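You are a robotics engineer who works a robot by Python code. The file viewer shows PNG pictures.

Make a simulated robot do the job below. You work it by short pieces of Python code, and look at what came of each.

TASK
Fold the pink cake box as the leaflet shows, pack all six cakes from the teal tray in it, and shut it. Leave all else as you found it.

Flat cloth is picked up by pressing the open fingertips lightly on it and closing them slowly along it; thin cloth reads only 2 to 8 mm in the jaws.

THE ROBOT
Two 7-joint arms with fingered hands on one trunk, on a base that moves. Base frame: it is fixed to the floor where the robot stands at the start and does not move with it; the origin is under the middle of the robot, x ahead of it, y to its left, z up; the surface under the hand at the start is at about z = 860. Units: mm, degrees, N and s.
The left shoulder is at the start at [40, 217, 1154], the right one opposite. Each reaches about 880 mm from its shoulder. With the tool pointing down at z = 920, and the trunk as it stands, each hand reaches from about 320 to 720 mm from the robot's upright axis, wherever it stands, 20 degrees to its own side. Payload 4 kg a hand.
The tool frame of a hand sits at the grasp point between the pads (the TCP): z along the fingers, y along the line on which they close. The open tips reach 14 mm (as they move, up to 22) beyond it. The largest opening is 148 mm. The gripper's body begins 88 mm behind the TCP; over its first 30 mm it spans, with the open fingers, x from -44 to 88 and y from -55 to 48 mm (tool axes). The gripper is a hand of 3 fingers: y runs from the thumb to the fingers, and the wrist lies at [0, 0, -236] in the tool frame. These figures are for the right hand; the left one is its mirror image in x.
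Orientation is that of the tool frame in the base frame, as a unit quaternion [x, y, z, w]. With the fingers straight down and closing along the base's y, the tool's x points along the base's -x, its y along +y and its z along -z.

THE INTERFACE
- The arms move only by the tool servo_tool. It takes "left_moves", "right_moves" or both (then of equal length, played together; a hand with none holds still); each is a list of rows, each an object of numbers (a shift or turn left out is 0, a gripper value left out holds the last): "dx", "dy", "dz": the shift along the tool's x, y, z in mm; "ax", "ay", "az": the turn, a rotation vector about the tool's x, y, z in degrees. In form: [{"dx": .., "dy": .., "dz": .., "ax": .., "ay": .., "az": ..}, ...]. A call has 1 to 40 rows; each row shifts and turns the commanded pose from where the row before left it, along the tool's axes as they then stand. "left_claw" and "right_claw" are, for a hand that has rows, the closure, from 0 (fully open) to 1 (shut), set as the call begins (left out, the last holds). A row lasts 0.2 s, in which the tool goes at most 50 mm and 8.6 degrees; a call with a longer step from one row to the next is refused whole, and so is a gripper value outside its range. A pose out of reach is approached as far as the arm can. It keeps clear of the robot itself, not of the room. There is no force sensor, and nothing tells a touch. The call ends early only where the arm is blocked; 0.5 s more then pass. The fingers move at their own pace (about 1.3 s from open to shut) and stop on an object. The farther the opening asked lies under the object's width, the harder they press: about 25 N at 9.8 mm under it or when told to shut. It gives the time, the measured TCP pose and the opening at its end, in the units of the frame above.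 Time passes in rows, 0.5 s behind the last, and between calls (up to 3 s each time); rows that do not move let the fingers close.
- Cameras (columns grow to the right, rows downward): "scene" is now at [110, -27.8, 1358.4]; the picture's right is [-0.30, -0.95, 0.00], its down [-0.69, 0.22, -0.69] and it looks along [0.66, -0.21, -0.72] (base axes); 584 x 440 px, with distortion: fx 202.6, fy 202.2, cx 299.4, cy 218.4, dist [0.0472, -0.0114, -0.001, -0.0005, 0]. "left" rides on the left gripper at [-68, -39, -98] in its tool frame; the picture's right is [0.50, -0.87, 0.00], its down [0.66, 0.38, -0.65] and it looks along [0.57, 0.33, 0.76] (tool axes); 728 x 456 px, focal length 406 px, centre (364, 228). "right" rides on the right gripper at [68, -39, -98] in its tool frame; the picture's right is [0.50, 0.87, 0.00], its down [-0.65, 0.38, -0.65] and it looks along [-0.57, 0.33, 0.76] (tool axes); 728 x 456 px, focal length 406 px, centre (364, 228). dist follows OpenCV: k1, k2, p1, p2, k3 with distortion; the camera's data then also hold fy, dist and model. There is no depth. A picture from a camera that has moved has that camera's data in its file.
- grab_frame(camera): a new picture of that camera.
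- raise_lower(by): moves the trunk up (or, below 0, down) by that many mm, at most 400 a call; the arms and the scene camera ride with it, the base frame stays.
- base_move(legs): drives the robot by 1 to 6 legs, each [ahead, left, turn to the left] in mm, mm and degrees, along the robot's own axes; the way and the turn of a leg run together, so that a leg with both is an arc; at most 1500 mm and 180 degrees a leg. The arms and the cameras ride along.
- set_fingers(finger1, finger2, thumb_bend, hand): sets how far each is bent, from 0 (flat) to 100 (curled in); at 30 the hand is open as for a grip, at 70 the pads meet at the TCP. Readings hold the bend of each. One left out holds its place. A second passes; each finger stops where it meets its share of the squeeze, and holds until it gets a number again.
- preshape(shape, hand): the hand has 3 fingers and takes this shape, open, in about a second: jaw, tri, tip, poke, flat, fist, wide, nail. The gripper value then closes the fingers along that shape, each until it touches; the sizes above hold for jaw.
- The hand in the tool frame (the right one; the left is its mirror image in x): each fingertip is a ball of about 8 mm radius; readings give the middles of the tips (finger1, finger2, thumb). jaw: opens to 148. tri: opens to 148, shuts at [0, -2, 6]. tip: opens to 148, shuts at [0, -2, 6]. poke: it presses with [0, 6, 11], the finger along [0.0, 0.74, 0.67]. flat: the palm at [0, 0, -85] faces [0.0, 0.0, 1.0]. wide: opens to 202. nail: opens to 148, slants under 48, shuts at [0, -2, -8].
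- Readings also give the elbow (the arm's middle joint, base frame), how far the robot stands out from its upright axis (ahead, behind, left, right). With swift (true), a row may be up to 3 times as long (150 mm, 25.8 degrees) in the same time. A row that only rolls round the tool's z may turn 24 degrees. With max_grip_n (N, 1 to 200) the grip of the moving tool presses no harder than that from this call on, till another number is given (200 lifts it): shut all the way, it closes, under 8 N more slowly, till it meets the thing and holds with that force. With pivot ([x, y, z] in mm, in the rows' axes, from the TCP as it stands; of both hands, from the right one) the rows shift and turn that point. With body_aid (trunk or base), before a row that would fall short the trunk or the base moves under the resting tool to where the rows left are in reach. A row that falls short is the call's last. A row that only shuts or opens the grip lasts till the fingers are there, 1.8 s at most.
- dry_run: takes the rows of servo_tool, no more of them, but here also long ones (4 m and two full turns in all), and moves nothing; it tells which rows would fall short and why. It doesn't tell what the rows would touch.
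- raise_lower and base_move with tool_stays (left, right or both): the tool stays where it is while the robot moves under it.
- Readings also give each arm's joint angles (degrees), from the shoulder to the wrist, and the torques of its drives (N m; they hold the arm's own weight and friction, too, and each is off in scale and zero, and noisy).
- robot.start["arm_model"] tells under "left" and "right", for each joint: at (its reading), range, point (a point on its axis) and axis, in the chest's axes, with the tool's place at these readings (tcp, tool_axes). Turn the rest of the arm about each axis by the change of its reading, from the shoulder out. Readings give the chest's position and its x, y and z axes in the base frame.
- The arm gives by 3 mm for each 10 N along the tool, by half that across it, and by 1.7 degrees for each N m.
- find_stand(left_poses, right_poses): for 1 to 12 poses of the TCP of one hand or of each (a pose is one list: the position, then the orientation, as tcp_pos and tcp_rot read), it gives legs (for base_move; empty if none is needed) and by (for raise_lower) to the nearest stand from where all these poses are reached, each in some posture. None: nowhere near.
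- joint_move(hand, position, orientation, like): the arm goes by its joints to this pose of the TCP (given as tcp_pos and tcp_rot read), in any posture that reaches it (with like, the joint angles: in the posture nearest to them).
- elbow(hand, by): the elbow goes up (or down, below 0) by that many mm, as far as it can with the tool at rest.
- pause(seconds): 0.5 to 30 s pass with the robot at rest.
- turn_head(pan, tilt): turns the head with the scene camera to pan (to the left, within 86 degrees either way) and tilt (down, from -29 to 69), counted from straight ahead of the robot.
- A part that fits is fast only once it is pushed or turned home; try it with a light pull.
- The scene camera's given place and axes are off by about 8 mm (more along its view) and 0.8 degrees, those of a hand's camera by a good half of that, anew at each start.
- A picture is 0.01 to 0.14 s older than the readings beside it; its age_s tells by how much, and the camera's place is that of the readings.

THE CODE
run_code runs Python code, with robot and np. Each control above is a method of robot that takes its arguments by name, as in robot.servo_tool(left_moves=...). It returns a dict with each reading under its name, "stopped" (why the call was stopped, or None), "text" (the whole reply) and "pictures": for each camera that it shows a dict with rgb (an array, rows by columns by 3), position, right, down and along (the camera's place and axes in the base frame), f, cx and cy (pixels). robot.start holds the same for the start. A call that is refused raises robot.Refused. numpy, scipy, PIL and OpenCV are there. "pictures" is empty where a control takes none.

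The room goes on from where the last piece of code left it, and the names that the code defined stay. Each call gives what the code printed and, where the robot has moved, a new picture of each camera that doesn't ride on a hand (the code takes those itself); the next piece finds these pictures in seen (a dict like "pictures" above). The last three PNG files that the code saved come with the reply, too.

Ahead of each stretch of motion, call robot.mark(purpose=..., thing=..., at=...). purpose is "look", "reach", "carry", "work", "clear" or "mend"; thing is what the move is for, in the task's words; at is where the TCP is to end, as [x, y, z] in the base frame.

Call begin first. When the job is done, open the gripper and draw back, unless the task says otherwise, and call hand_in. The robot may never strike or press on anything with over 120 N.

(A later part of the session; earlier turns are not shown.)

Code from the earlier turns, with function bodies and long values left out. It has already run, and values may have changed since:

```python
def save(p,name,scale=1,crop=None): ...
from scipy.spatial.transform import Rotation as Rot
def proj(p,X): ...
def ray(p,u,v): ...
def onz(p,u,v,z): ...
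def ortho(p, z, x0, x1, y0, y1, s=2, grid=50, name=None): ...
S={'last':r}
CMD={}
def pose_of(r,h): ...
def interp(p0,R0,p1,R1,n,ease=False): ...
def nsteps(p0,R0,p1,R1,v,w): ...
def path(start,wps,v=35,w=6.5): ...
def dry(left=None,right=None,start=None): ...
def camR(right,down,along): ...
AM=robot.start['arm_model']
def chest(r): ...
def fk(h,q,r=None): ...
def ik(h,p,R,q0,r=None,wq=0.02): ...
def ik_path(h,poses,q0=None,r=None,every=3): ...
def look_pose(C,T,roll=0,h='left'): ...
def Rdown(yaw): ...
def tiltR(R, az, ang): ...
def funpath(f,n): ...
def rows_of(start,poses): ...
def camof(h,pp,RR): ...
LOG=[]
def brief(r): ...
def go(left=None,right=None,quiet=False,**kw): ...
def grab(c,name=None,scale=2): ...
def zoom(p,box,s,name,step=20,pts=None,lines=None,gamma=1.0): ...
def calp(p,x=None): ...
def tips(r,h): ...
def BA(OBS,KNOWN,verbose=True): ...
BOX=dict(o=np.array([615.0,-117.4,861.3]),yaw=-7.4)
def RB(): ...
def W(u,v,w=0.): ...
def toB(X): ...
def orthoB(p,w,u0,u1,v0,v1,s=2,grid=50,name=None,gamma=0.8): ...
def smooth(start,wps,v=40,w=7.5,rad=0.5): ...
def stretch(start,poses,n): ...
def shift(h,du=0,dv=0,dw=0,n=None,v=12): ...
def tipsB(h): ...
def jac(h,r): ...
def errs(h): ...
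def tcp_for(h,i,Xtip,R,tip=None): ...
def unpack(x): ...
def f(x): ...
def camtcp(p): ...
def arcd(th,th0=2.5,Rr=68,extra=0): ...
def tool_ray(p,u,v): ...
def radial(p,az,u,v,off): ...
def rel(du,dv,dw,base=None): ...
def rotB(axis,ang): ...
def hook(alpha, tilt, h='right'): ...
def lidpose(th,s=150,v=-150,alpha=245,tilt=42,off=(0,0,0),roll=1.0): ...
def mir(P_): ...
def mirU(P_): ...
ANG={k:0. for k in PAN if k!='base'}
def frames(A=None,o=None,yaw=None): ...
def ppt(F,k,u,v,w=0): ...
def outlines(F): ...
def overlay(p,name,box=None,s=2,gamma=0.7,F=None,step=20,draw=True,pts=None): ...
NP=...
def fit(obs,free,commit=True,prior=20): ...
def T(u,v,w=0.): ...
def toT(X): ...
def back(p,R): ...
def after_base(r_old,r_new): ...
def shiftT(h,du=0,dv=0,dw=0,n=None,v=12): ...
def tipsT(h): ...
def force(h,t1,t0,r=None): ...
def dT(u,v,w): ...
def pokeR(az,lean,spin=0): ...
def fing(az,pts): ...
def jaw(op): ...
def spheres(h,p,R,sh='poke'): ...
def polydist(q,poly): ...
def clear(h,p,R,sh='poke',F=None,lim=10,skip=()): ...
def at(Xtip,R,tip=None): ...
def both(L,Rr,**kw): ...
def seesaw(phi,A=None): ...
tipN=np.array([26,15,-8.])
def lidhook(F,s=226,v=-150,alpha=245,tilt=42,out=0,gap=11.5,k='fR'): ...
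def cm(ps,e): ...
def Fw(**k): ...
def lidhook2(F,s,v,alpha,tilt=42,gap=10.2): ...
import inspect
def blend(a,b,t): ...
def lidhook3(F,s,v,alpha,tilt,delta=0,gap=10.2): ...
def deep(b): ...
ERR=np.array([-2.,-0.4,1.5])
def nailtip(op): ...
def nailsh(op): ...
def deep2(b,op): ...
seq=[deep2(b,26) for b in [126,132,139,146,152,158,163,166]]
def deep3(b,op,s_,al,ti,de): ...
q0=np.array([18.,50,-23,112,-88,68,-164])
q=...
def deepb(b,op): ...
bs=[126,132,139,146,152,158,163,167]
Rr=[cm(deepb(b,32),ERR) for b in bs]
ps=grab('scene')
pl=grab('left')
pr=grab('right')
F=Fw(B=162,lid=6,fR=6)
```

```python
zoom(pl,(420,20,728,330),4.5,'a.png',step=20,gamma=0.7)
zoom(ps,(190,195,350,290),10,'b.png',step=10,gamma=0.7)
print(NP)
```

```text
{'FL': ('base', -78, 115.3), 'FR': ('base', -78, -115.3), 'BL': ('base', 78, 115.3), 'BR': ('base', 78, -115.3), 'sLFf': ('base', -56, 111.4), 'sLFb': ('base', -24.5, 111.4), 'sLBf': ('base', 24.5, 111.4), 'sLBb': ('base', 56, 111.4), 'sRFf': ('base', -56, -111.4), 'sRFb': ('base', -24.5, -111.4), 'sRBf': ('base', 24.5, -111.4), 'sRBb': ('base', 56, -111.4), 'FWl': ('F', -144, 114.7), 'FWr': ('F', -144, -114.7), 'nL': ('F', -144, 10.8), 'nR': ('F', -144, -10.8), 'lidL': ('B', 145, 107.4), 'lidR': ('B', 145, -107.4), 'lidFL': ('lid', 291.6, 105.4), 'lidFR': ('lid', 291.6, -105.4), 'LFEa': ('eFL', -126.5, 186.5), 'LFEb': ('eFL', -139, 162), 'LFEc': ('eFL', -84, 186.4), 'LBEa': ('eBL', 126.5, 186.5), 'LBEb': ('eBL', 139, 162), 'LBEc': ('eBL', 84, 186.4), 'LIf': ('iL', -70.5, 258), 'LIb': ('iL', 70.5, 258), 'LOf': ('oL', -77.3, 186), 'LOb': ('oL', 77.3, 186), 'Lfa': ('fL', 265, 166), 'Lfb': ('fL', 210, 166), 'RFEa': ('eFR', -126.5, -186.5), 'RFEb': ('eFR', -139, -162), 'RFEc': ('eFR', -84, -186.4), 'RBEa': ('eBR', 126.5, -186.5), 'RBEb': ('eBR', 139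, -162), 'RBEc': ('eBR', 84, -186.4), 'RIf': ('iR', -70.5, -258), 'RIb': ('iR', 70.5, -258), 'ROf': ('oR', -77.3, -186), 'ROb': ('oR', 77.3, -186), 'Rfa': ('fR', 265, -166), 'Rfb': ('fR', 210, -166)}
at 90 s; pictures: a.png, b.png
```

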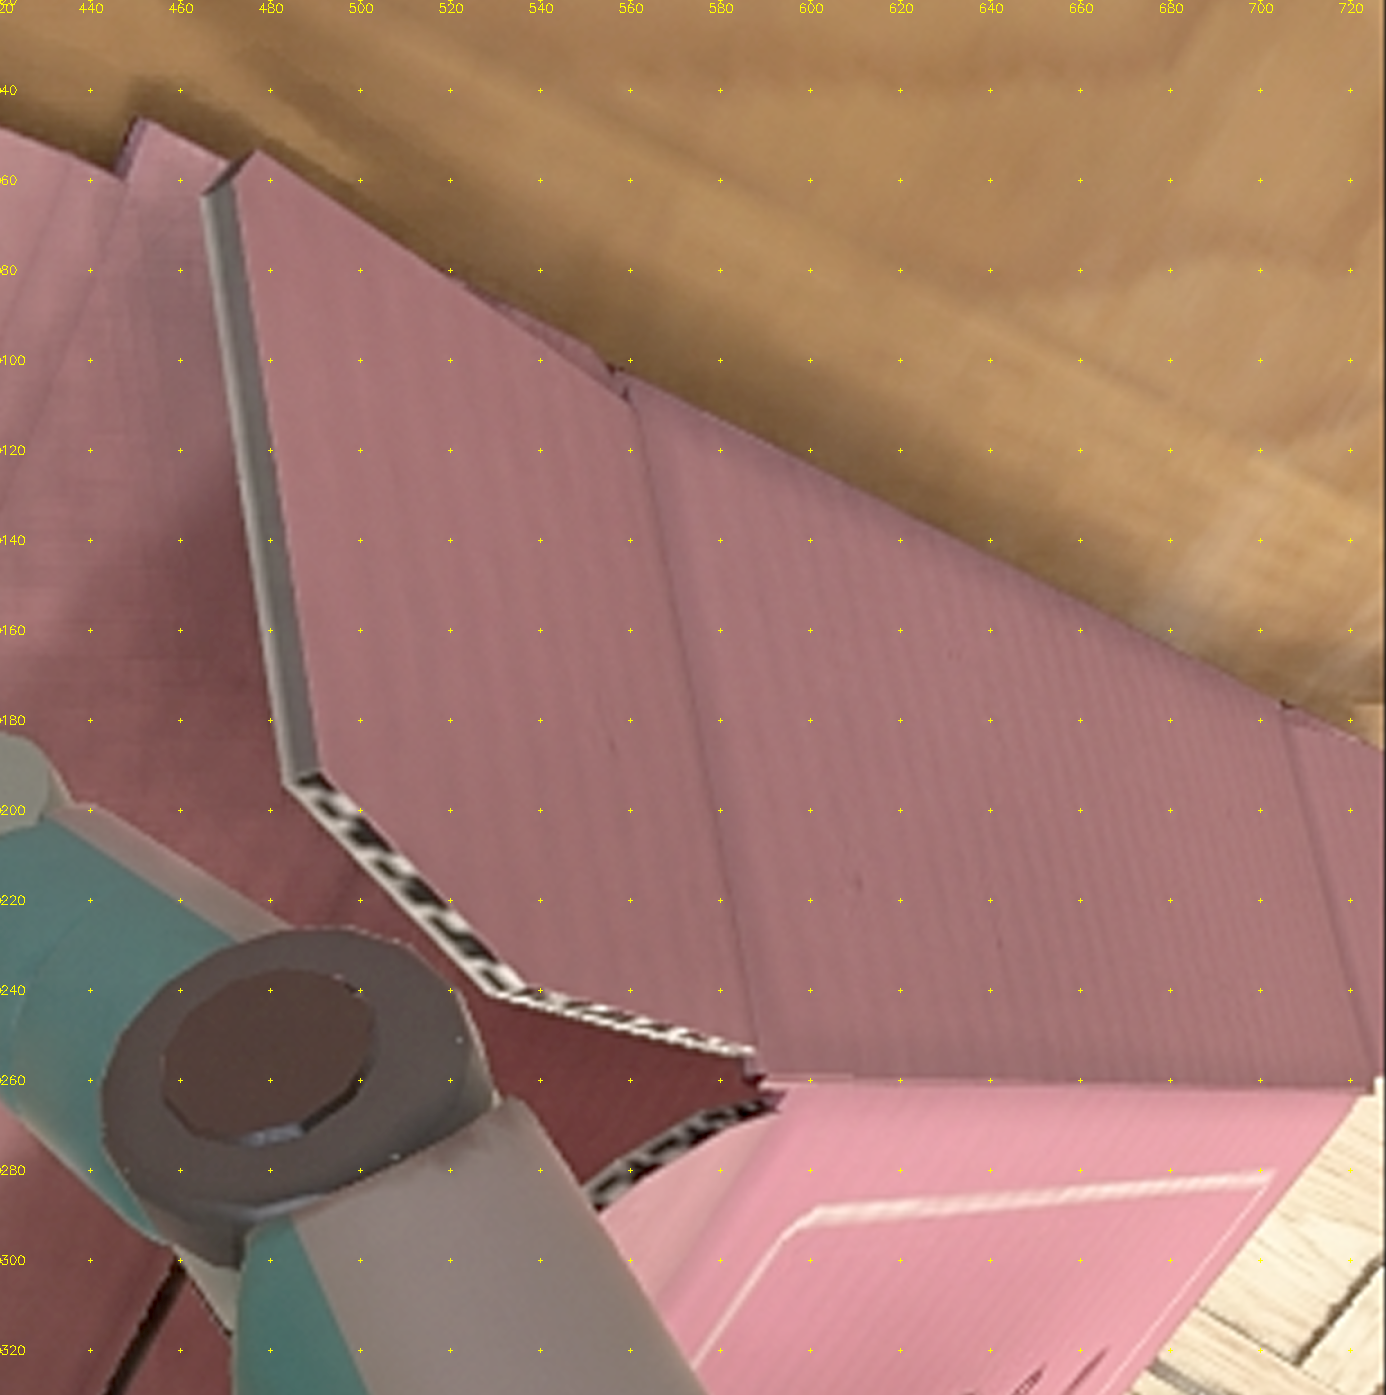

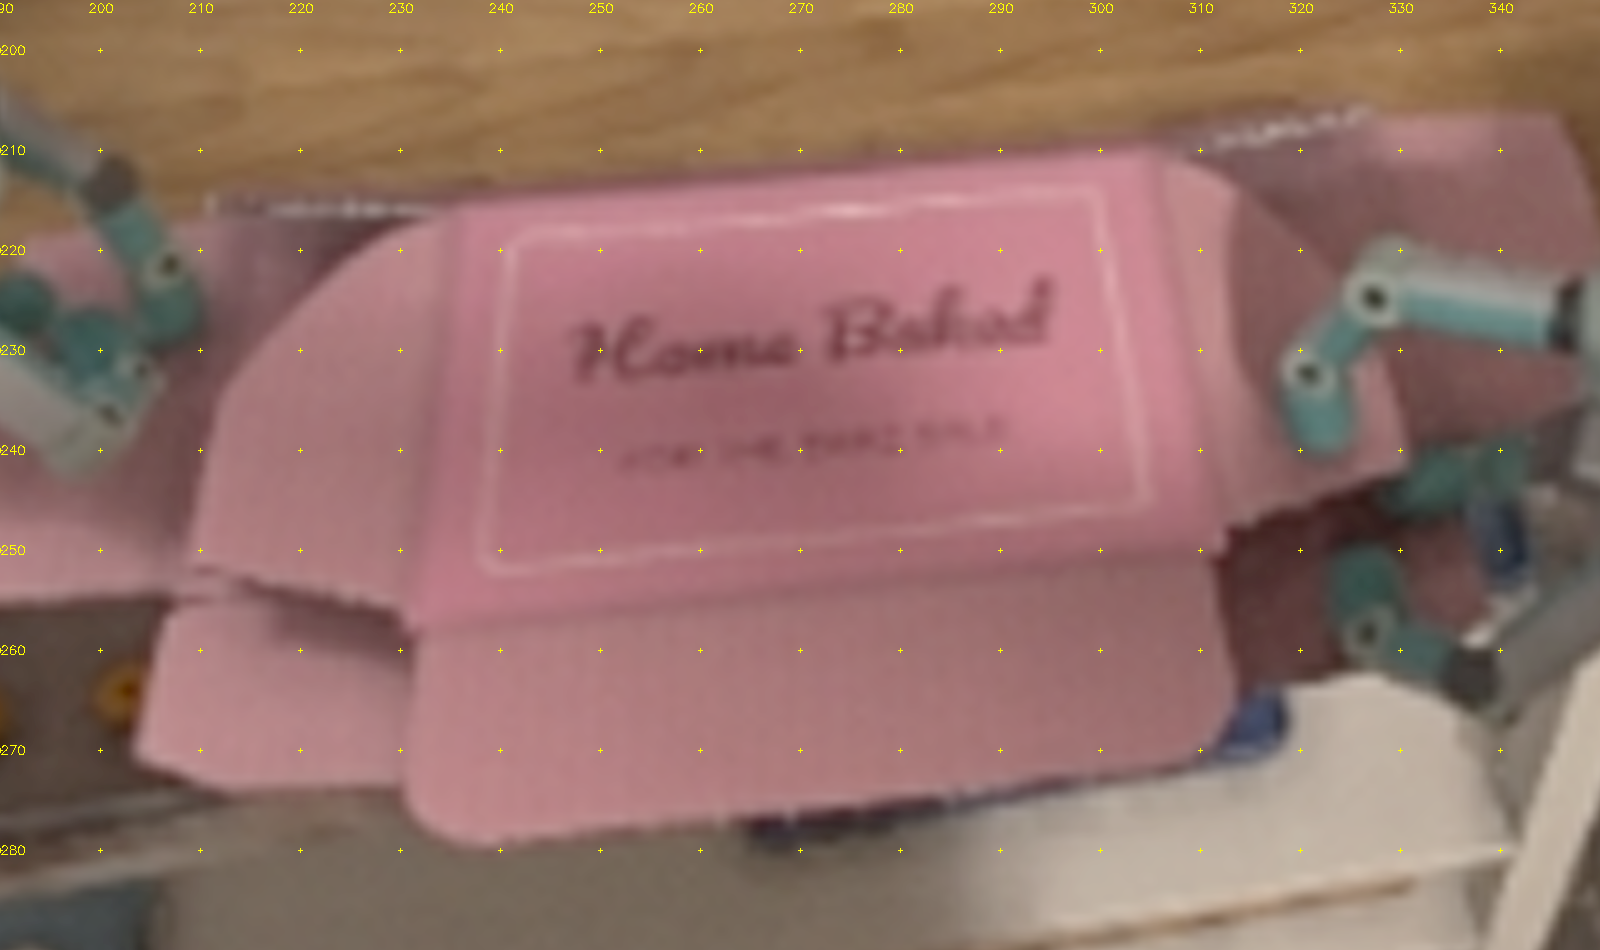

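```python
ANG.update(B=138,lid=45,fR=6,eBL=-3,eBR=-3)
A,o,yaw=fit({84:{'LBEa':(483,195),'LBEb':(529,241),'LBEc':(465,64),('B',144.5,114.7,-1.7):(590,259),('B',144.5,-114.7,-1.7):(726,262),'LOb':(451,46),('base',56,111.4):(539,149)},
 83:{'Lfa':(209,252),'Lfb':(212.5,233.5),'lidFL':(230.3,258.5),'lidFR':(312.5,250),'Rfa':(331,241.7),'LBEa':(210.7,215.5),'RBEa':(327,206.5),'RIf':(358,237.5),'LIf':(181,256.5)}},['B','lid','fR','fL','eBL','eBR','x','y','yaw'],commit=False)
overlay(pl,'a.png',s=2,F=frames(A,o,yaw)); overlay(ps,'b.png',(150,150,400,300),6.5,F=frames(A,o,yaw))
for r_ in LOG[-3:]: print(r_['t'], r_['right_joint torques'])
```

```text
res [0.2, -0.4, -0.1, -0.5, -0.0, 0.5, -0.3, -0.3, 0.1, -0.5, 0.2, 0.9, -0.3, -0.2, -0.4, -0.4, -0.6, 1.3, 1.2, -0.2, -0.8, -0.0, -0.2, -0.1, -0.4, 0.2, 1.1, -0.1, -0.3, 0.4, -0.1, -0.8]
[ 421.6 -118.7  861.8] -10.44 {'F': 0.3, 'B': np.float64(138.6), 'eBL': np.float64(-4.6), 'eBR': np.float64(-3.0), 'lid': np.float64(43.7), 'fL': np.float64(-1.6), 'fR': np.float64(9.5)}
82.9 [23.15, 2.58, 4.73, 3.73, 0.98, 0.02, -0.06]
87.4 [15.12, 5.18, 5.76, 3.43, 0.79, -0.01, 0.1]
89.7 [9.73, 7.07, 4.75, 1.99, 0.11, -0.01, 0.03]
at 90 s; pictures: a.png, b.png
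```

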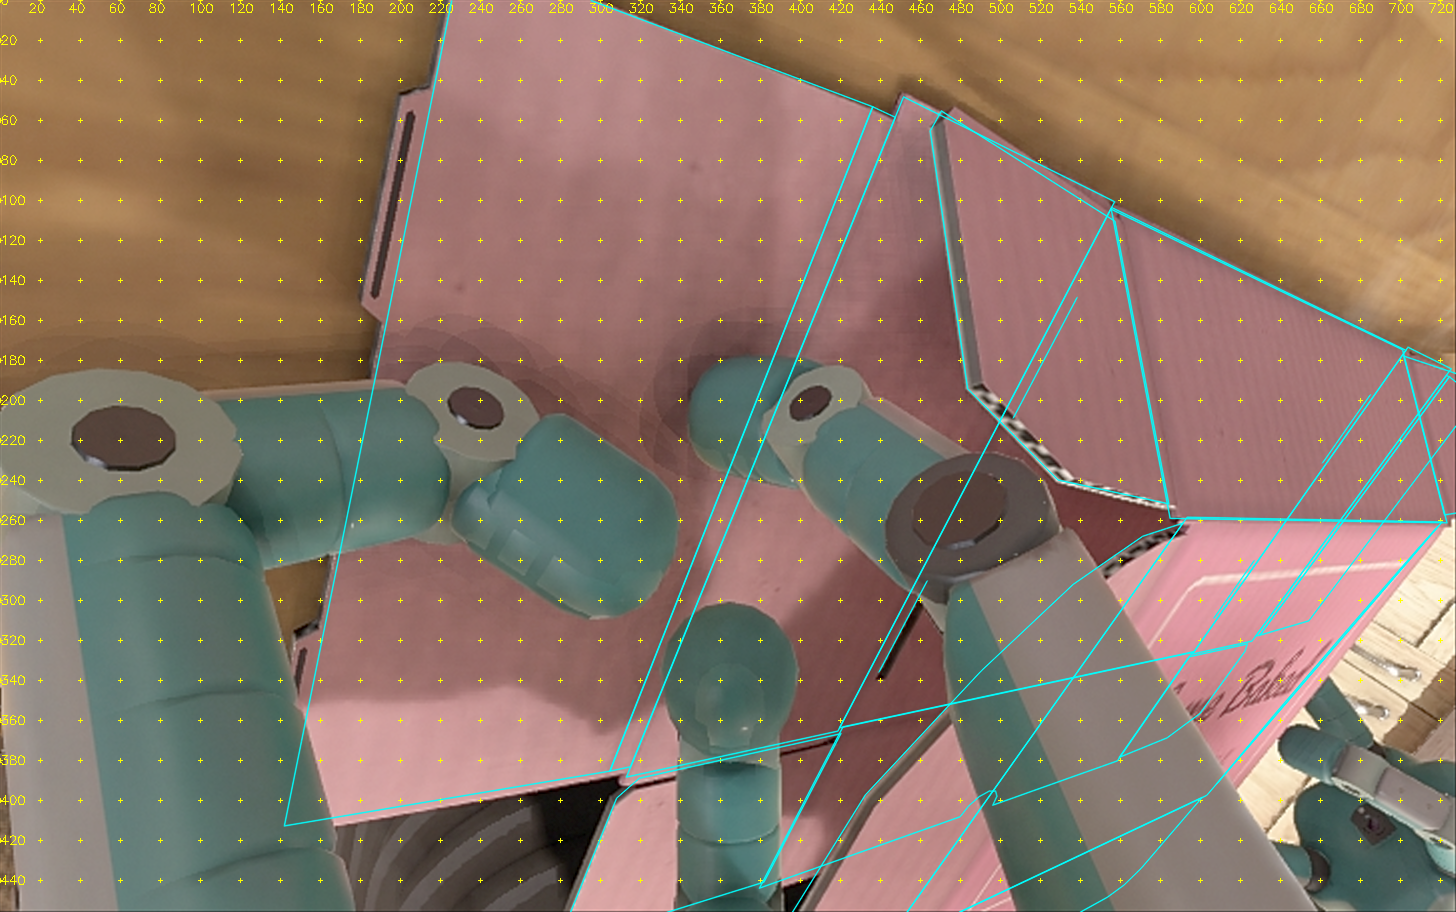

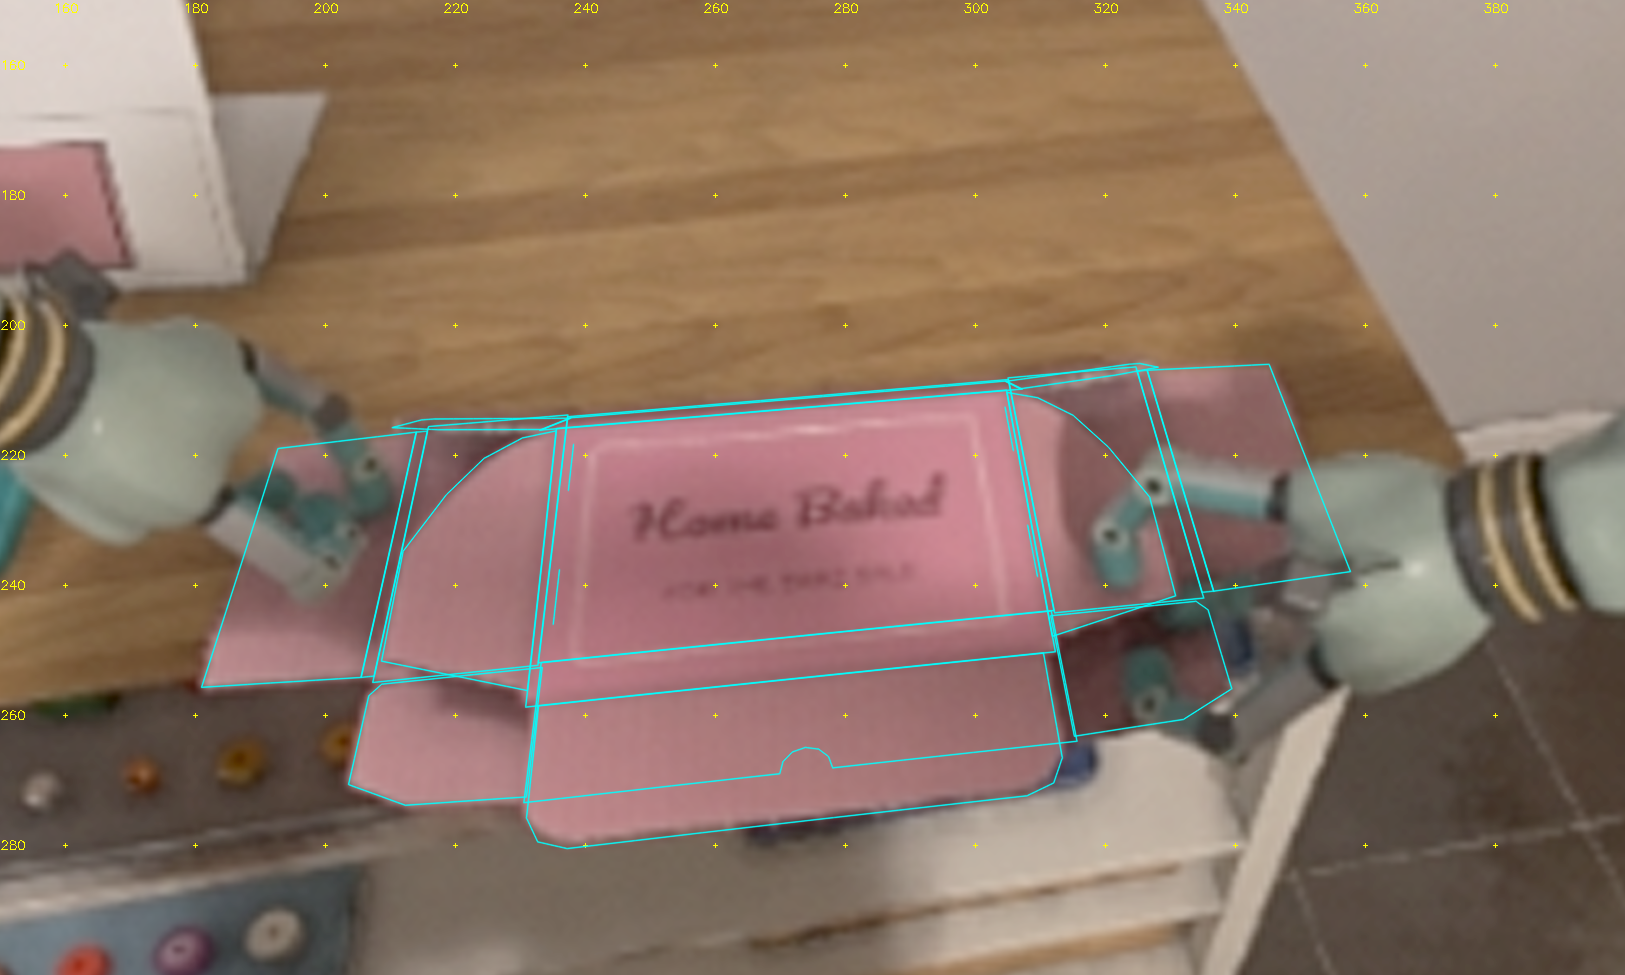

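```python
ANG.update(A); BOX['o']=o; BOX['yaw']=yaw
A0=dict(ANG); ANG.update(lid=0,fR=0,fL=0,eBL=0,eBR=0)
bs=[164,158,151,144,137,130,123]
Rr=[cm(deepb(b,32),ERR) for b in bs]
def deep4(b,op): return deep3(b,op,np.interp(b,[42,90,166],[222,245,245]),np.interp(b,[42,100,166],[262,275,282]),np.interp(b,[42,90,130,166],[68,85,100,112]),np.interp(b,[42,100,166],[0,0,20]))
Rr+=[cm(deep4(b,o_),ERR) for b,o_ in [(116,32),(109,32),(102,32),(97,32),(94,32)]]
print([round(np.linalg.norm([a['ax'],a['ay'],a['az']]),1) for a in rows_of(CMD['right'],Rr)])
robot.mark(purpose='work',thing='back wall of the pink cake box (let it come back up)',at=Rr[-1][0].round().tolist())
r=go(right=Rr)
ps=grab('scene'); pl=grab('left'); pr=grab('right')
F=Fw(B=88,lid=10)
overlay(ps,'a.png',(150,80,450,300),5.5,F=F); overlay(pl,'b.png',s=2,F=F); overlay(pr,'c.png',s=2,F=F)
```

```text
[np.float64(3.0), np.float64(6.3), np.float64(7.6), np.float64(7.8), np.float64(8.0), np.float64(8.2), np.float64(8.5), np.float64(6.7), np.float64(5.3), np.float64(5.3), np.float64(4.7), np.float64(3.2)]
left [476.8  81.1 876.6] err [-1.6 -1.6 13.5] [-0.7 -1.2 -0.2] w 0.0 bend [78.0, 78.0, 90.0] q [88, 52, -100, 100, -101, 56, -8]
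right [ 446.6 -261.2 1027.2] err [-2.3 -0.4  0.3] [ 0.   0.1 -0.3] w 31.5 bend [66.0, 66.0, 55.0] q [47, 39, -30, 80, -74, 81, -125]
pic scene 86
pic left 87
pic right 88
at 93 s; pictures: scene, a.png, b.png, c.png
```

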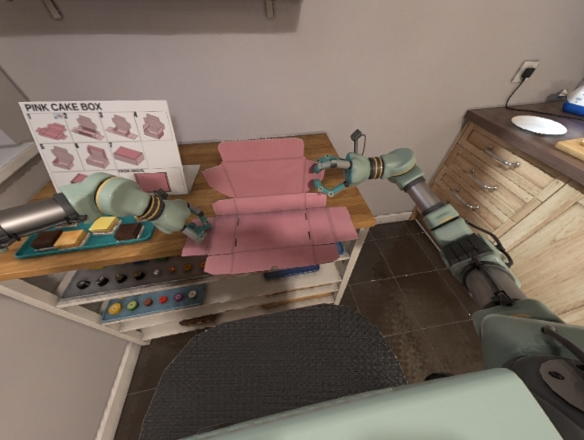

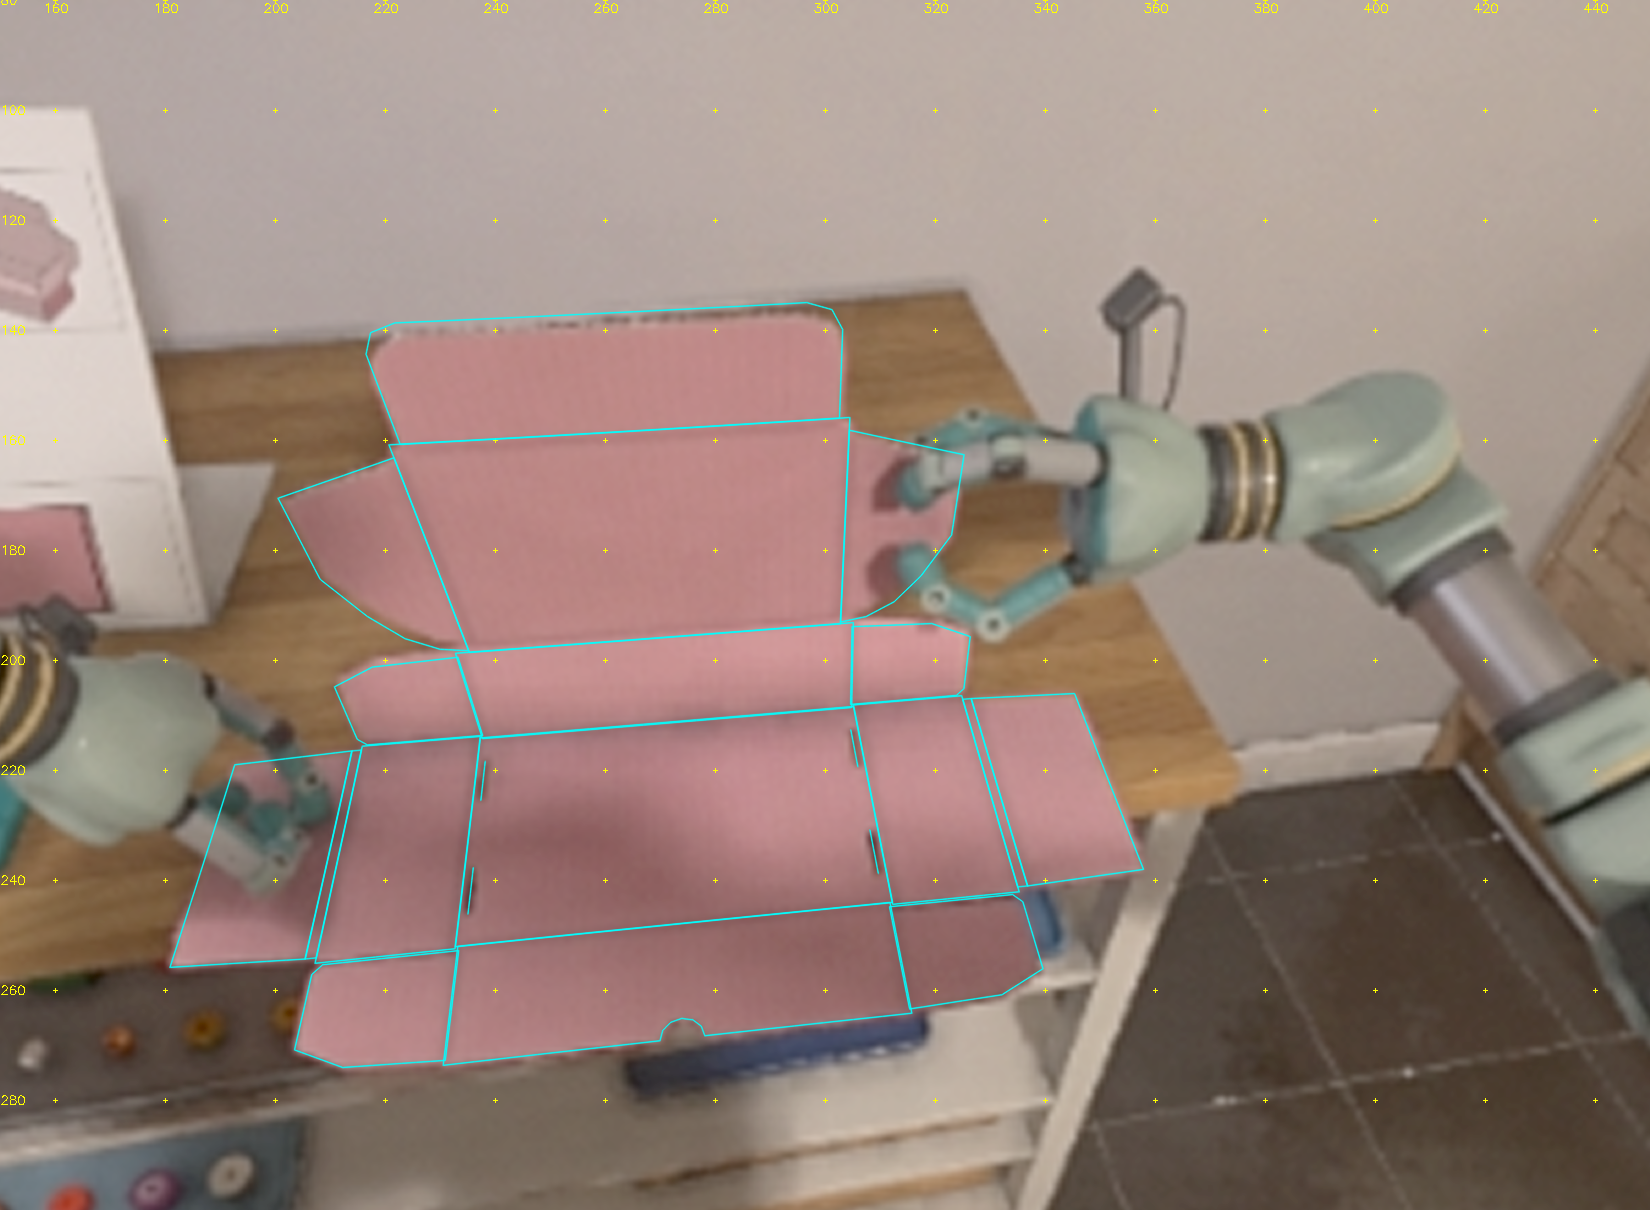

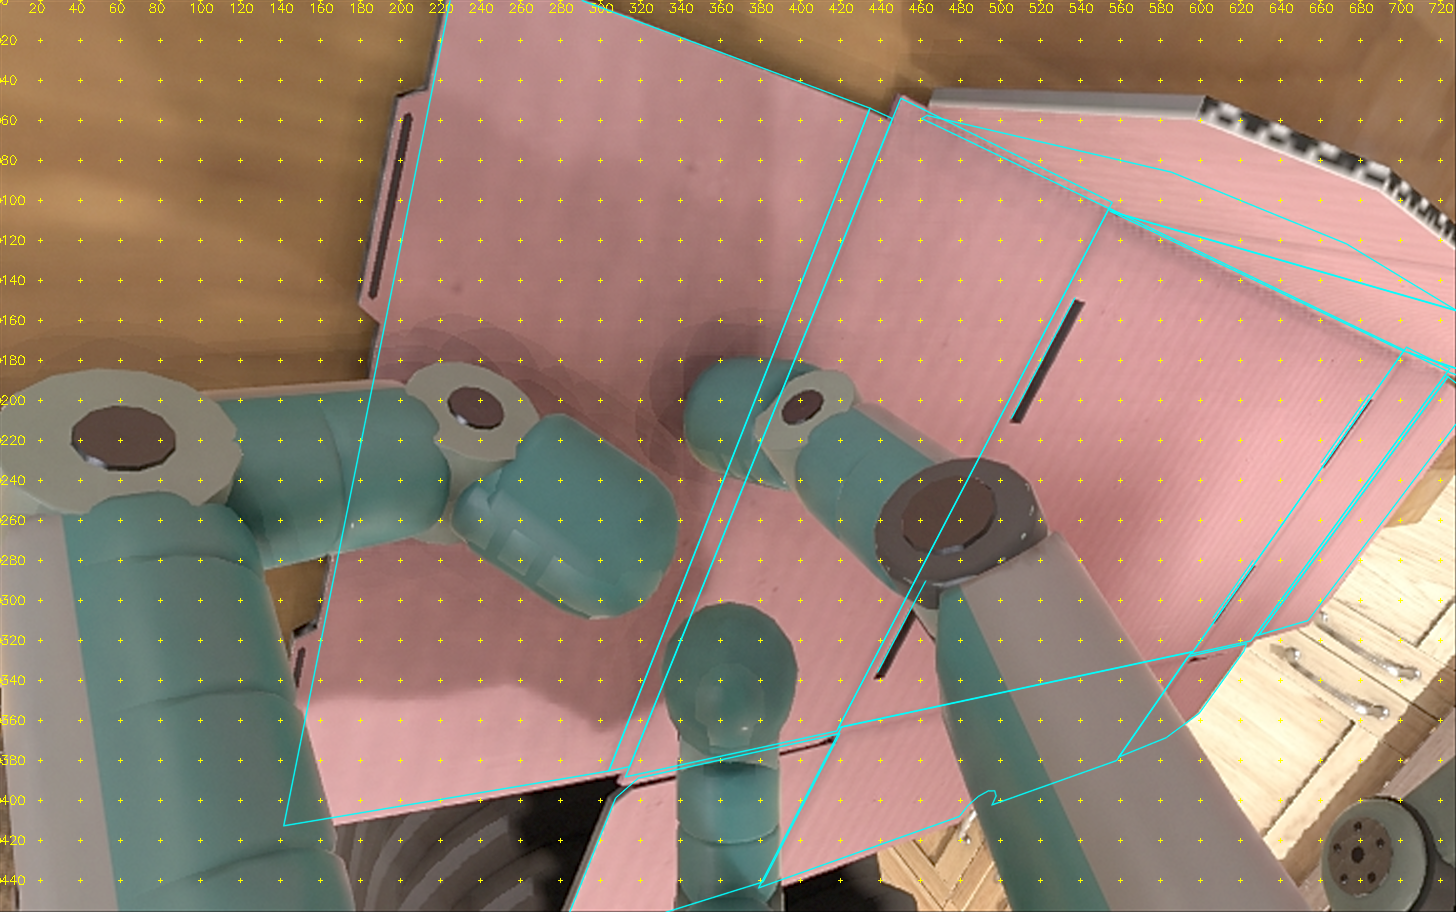

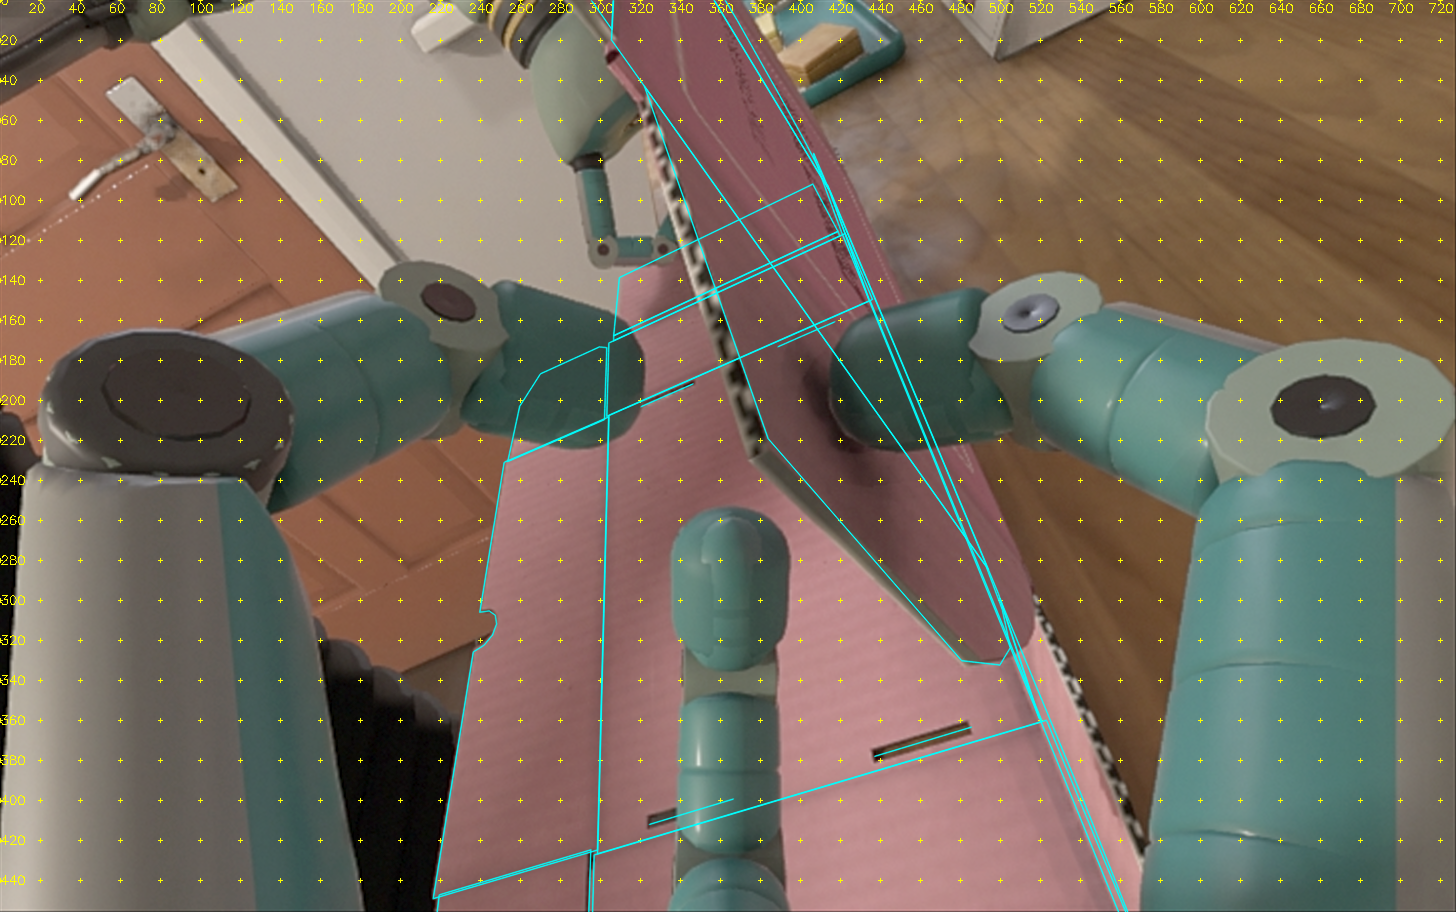

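```python
ANG.update(B=82,lid=18)
A,o,yaw=fit({87:{'LBEa':(600,59),'LBEb':(693,96),'LBEc':(465,53),'LOb':(451,46),('base',56,111.4):(539,149)},
 88:{('fR',265,-166,-0.8):(377,229),('fR',210,-166,-0.8):(480,330),('lid',292,-107,-0.8):(305,29),'sRBf':(436,378),'sRBb':(485,363),'nL':(240,306),'nR':(237,326),'FWr':(216,447)},
 86:{'Lfa':(200.5,170.5),'lidFL':(220.5,161.5),'lidFR':(304.7,156.7),'RIf':(358,237.5),'LIf':(181,256.2)}},['B','lid','fR','eBL','x','y','yaw'],commit=True)
F=frames(); ct=camtcp(pr); p_,R_=pose_of(S['last'],'right')
for t in S['last']['right_fingertips']:
    X=ct+R_.apply(t); print(((X-F['fR'][1])@F['fR'][0]).round(1))
```

```text
res [-0.9, 0.4, -2.0, -0.6, 0.4, -1.0, 0.1, 0.2, -0.5, -0.5, -0.3, 0.1, 1.0, 0.8, 0.5, 0.0, -0.0, -0.0, -0.2, 0.2, -0.1, -0.3, -0.2, -0.5, -0.0, 0.3, 0.2, 0.4, 1.0, 0.4, -0.8, 0.5, -0.3, 0.8, -0.3, -0.7]
[ 421.6 -118.4  861.8] -10.71 {'F': 0.3, 'B': np.float64(82.6), 'eBL': np.float64(-0.4), 'lid': np.float64(18.4), 'fR': np.float64(2.6)}
[ 244.6 -142.1  -12.3]
[ 228.3 -144.3   26.6]
[ 269.1 -141.    20.7]
at 93 s; pictures: none, as the robot has not moved
```

```python
print(jaw(148),jaw(46),jaw(0))
print(AM['left']['range'])
for u_,v_ in [(-76,116),(-76,-116),(-77,186),(-77,-186),(-72,258),(-72,-258)]: print((u_,v_),toT(W(u_,v_,0)).round(1))
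```

```text
{'th': [(82.0, 6), (75.5, -16.5), (64.0, -47.0), (42, -92)], 'f': [(82.0, 6), (75.5, -16.5), (64.0, -47.0), (42, -92)]} {'th': [(31.0, 6), (39.70192307692308, -16.5), (57.13461538461539, -45.03846153846154), (42, -92)], 'f': [(31.0, 6), (45.09615384615385, -12.576923076923077), (55.17307692307692, -44.05769230769231), (42, -92)]} {'th': [(8.0, 6), (23.557692307692307, -16.5), (54.03846153846154, -44.15384615384615), (42, -92)], 'f': [(8.0, 6), (31.38461538461538, -12.5), (51.19230769230769, -42.73076923076923), (42, -92)]}
[[-66.0, 170.0], [-23.0, 147.0], [-147.0, 147.0], [2.0, 144.0], [-164.0, 164.0], [-164.0, 164.0], [-172.0, 172.0]]
(-76, 116) [-261.5   95.1    0. ]
(-76, -116) [-275.3 -136.5    0. ]
(-77, 186) [-258.3  165.     0. ]
(-77, -186) [-280.4 -206.3    0. ]
(-72, 258) [-249.   236.6    0. ]
(-72, -258) [-279.7 -278.5    0. ]
at 93 s; pictures: none, as the robot has not moved
```

```python
def hands(pl_,shl,pr_,shr):
    n1,C1,r1=spheres('left',*pl_,shl); n2,C2,r2=spheres('right',*pr_,shr)
    D=np.linalg.norm(C1[:,None]-C2[None],axis=2)-r1[:,None]-r2[None]; i,j=np.unravel_index(D.argmin(),D.shape)
    return round(float(D.min()),1),n1[i],n2[j]
def mincl(h,poses,sh,Fs,lim=10,skip=()):
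    cl={}
    if not isinstance(Fs,list): Fs=[Fs]*len(poses)
    if len(poses)==1: poses=poses*len(Fs)
    for ps_,F in zip(poses,Fs):
        for k,v_ in clear(h,*ps_,sh,F=F,lim=lim,skip=skip).items(): cl[k]=min(cl.get(k,99),v_)
    return cl
ANG_save=dict(ANG); ANG.update(B=62,lid=15,fR=0,eBL=0)
fs=list(range(0,144,13))
for al,ti,v_ in [(200,45,-60),(220,45,-60),(235,50,-60),(220,60,-60),(240,62,-50)]:
    R=hook(al,ti); seq=[at(ppt(Fw(F=f_),'F',-130,v_,-10.2),R,tipN) for f_ in fs]
    q=np.array([30.,50,-40,125,-120,40,-20]); out=[]
    for ps_ in (seq[0],seq[6],seq[-1]):
        q,e_=ik('right',*ps_,q); out.append((q.round().astype(int).tolist(),round(e_)))
    print(al,ti,v_,out,mincl('right',seq,'nail46',[Fw(F=f_) for f_ in fs],lim=6))
for az,le,sp,X in [(-60,30,22,(25,55)),(-60,25,22,(25,55)),(-75,30,30,(25,55)),(-80,30,60,(25,55)),(-90,30,0,(25,55)),(-90,30,60,(20,55))]:
    ps_=at(W(*X,7),pokeR(az,le,sp)); q,e_=ik('left',*ps_,S['last']['left_joint angles'])
    print(az,le,sp,q.round(),round(e_),mincl('left',[ps_],'poke',[Fw(F=f_) for f_ in fs]+[Fw(B=85,lid=18)],lim=20,skip=('base',)),min(hands(ps_,'poke',at(ppt(Fw(F=f_),'F',-130,-60,-10.2),hook(220,50),tipN),'nail46') for f_ in fs))
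```

```text
200 45 -60 [([113, 5, -137, 137, -164, 80, 172], 41), ([117, 15, -132, 139, -164, 78, 164], 16), ([112, 20, -131, 128, -164, 71, 156], 9)] {'F:f10': -0.0, 'F:f11': 5.6}
220 45 -60 [([75, 41, -95, 137, -164, 77, 105], 34), ([89, 39, -102, 139, -164, 78, 114], 7), ([87, 39, -101, 128, -160, 69, 110], 0)] {'F:f10': -0.0, 'F:f11': 3.5}
235 50 -60 [([39, 42, -58, 138, -164, 78, 66], 7), ([49, 40, -56, 138, -158, 85, 66], 0), ([50, 39, -54, 125, -151, 78, 59], 0)] {'F:f10': -0.4, 'F:f11': -0.4}
220 60 -60 [([1, 22, -17, 139, -164, 78, 34], 44), ([39, 42, -47, 140, -164, 79, 73], 38), ([44, 41, -52, 130, -164, 72, 75], 24)] {'F:f10': -1.6, 'F:f11': -1.6}
240 62 -50 [([12, 30, -29, 137, -158, 75, 37], 0), ([25, 30, -29, 137, -155, 84, 40], 0), ([29, 28, -28, 124, -148, 80, 33], 0)] {'F:f10': -4.9, 'eFR:cam': 5.4, 'F:f11': -4.9, 'F:f12': 5.4}
-60 30 22 [  87.   33. -100.  100. -115.   58.   16.] 0 {'oL:f10': 14.4, 'oL:f11': 13.8, 'oL:f12': 20.0, 'table:th0': 0.6, 'table:f10': 13.2, 'table:f11': 13.2, 'F:f21': -9.5, 'F:f22': -10.2, 'F:f20': -1.4, 'lid:cam': 16.5, 'fL:cam': -18.2} (51.4, 'f21', 'f20')
-60 25 22 [  90.   30. -102.   97. -112.   62.   14.] 0 {'oL:f10': 18.2, 'oL:f11': 18.2, 'table:th0': 0.7, 'table:f10': 17.0, 'table:f11': 17.0, 'F:f21': -9.0, 'F:f22': -9.4, 'F:f20': -2.0, 'lid:cam': 9.4, 'fL:cam': -12.3} (47.0, 'f21', 'f20')
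-75 30 30 [ 87.  32. -99.  92. -99.  59.  -4.] 0 {'fL:cam': -9.0, 'oL:f10': 12.9, 'oL:f11': 12.0, 'oL:f12': 17.4, 'table:th0': 0.6, 'table:f10': 11.7, 'table:f11': 11.7, 'table:f12': 19.1, 'F:f21': -8.3, 'F:f22': -7.9, 'F:f20': -2.5, 'lid:palm': 18.9, 'lid:cam': 10.9, 'fL:wrist': 18.4} (59.3, 'f21', 'f20')
-80 30 60 [ 86.  32. -98.  90. -96.  62.  16.] 0 {'oL:f10': 11.0, 'oL:f11': 9.1, 'oL:f12': 13.1, 'table:th0': 0.6, 'table:th1': 19.4, 'table:f10': 9.0, 'table:f11': 9.0, 'table:f12': 14.8, 'F:f21': 4.3, 'F:f22': 8.9, 'F:f20': 5.2, 'eFL:f12': 19.5, 'eBL:cam': 3.2, 'lid:th2': 10.8, 'lid:palm': 7.8, 'fL:th2': 14.5, 'fL:palm': 8.8, 'fL:wrist': 9.9, 'fL:cam': 2.6} (37.5, 'f21', 'f20')
-90 30 0 [ 86.  30. -98.  84. -90.  67. -62.] 0 {'B:f10': 12.2, 'B:f11': -8.3, 'B:f12': -8.3, 'eBL:f11': -8.3, 'eBL:f12': -8.3, 'lid:cam': -5.8, 'fL:cam': 3.7, 'table:th0': 0.6, 'table:f10': 18.9, 'table:f11': 18.9, 'table:f20': 18.9, 'table:f21': 18.9, 'F:f21': -9.9, 'F:f22': -6.2, 'eFL:f21': -1.5, 'eFL:f22': -3.9, 'F:f20': 9.3, 'lid:f11': 20.0, 'lid:f12': 9.6, 'lid:palm': 13.3, 'lid:wrist': 13.9, 'fL:f12': 6.7, 'fL:palm': 6.4, 'fL:wrist': -6.5} (76.4, 'th1', 'f20')
-90 30 60 [ 86.  30. -98.  85. -91.  66.  -0.] 0 {'eBL:cam': 4.2, 'fL:cam': -8.9, 'oL:f10': 10.3, 'oL:f11': 8.9, 'oL:f12': 13.1, 'table:th0': 0.6, 'table:th1': 19.4, 'table:f10': 9.0, 'table:f11': 9.0, 'table:f12': 14.8, 'F:f21': -0.3, 'F:f22': 4.0, 'F:f20': -0.3, 'lid:th2': 9.6, 'lid:palm': 5.4, 'lid:wrist': 18.2, 'fL:th2': 16.5, 'fL:palm': 8.1, 'fL:wrist': -2.6} (45.3, 'f21', 'f20')
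at 93 s; pictures: none, as the robot has not moved
```

```python
AZ={'f1':30,'f2':150,'th':270}
def Sd(u,b,w,sg=-1): return W(u,sg*(116+b),w)
def mirP(ps_):
    Rb=RB().as_matrix(); M=Rb@np.diag([1,-1,1])@Rb.T
    return (BOX['o']+M@(ps_[0]-BOX['o']), Rot.from_matrix(M@ps_[1].as_matrix()@np.diag([-1,1,1])))
def tipJ(f_,op,z=6.): r_=op/2+8; return np.array([r_*np.cos(np.radians(AZ[f_])),r_*np.sin(np.radians(AZ[f_])),z])
ROLE={'th':('f2','th','f1'),'f1':('th','f1','f2'),'f2':('f1','f2','th')}   # B -> (A,B,C)
def poseAB(A,B,zd,role='th',op=None,anchor='A',z=6.):
    """right hand; A,B in side coordinates (u,b,w); zd rough finger direction in (u,b,w)"""
    a=Sd(*A); b=Sd(*B); d=b-a; D=np.linalg.norm(d); d/=D
    zz=RB().apply([zd[0],-zd[1],zd[2]]); zz=zz-d*(zz@d); zz/=np.linalg.norm(zz)
    if op is None: op=2*D/np.sqrt(3)-16
    fa,fb,_=ROLE[role]; ta,tb=tipJ(fa,op,z),tipJ(fb,op,z); dl=(tb-ta)/np.linalg.norm(tb-ta); zl=np.array([0,0,1.])
    R=Rot.from_matrix(np.stack([d,zz,np.cross(d,zz)],1)@np.stack([dl,zl,np.cross(dl,zl)],1).T)
    return ((a-R.apply(ta)) if anchor=='A' else (b-R.apply(tb)),R),op
def fake(back=0,up=0,left=0):
    r_=dict(S['last']); c=np.array(r_['chest position'],float)+dT(-back,left,0)+[0,0,up]; r_['chest position']=c.tolist(); return r_
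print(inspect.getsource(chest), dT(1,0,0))
def pol(a,D=57): return np.array([0,D*np.cos(np.radians(a)),D*np.sin(np.radians(a))])
X=np.array([-60,48,11.])
KEY={}
for role in ROLE:
    KEY[role]=[poseAB(X,X+pol(a),(1,0,-0.15),role)[0] for a in (-34,-10,15,40,62)]
    KEY[role]+=[poseAB(X2,np.array(X2)+pol(a),zd,role)[0] for X2,a,zd in [((-60,50,-11),15,(1,0,-0.1)),((-60,42,28),60,(1,-0.2,-0.3)),((-50,11,50),105,(1,-0.5,-0.6)),((-35,11,45),140,(0.7,-0.3,-1)),((-20,11,30),150,(0.5,0,-1))]]
def margin(h,q):
    lo,hi=np.array(AM[h]['range']).T; return np.minimum(q-lo,hi-q).min()
for back,up in [(0,0),(100,0),(100,80),(150,0),(60,120)]:
    r_=fake(back,up); print('== back',back,'up',up)
    for role in ROLE:
        q=np.array([20.,30,-20,110,-100,40,{'th':0,'f1':100,'f2':-100}[role]]); o_=[]
        for ps_ in KEY[role]:
            q,e_=ik('right',*ps_,q,r_); o_.append((int(q[3]),int(q[4]),int(q[5]),int(q[6]),int(e_)))
        print(role,[o_[i] for i in (0,4,5,7,9)])
```

```text
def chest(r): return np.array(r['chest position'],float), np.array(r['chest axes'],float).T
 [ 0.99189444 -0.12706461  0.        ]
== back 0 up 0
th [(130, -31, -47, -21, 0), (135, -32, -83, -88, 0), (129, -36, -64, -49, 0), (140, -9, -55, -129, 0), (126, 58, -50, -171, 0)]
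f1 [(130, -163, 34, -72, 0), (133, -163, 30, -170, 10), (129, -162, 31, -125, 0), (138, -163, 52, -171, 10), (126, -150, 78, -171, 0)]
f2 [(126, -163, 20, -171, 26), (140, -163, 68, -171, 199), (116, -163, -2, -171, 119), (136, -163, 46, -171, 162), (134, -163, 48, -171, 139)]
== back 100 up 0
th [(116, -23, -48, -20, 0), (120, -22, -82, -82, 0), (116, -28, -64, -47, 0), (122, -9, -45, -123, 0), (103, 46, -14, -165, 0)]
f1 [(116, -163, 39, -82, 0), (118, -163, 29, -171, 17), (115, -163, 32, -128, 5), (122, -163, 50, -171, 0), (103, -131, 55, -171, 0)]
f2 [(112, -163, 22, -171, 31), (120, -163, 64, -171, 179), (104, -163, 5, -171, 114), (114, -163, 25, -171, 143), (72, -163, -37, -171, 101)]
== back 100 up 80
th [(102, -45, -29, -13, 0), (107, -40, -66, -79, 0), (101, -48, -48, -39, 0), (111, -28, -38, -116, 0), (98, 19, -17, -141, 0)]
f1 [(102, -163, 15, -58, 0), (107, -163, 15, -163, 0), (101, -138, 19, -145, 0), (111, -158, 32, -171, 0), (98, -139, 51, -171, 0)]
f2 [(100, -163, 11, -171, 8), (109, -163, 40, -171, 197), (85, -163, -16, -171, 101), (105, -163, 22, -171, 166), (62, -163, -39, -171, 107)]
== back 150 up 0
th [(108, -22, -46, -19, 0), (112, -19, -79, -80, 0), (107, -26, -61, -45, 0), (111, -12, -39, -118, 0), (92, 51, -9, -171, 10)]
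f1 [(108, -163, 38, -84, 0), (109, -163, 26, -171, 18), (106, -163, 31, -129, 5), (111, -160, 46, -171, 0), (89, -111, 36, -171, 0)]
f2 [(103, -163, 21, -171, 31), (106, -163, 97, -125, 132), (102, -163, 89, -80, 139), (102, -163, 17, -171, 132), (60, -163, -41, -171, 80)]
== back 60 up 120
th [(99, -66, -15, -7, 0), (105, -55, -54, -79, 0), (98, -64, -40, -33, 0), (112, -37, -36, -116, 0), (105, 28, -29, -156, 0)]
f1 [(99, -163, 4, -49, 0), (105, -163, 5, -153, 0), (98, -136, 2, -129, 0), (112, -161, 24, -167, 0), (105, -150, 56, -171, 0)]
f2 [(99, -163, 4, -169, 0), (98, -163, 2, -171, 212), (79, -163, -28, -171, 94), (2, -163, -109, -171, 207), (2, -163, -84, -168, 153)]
at 93 s; pictures: none, as the robot has not moved
```

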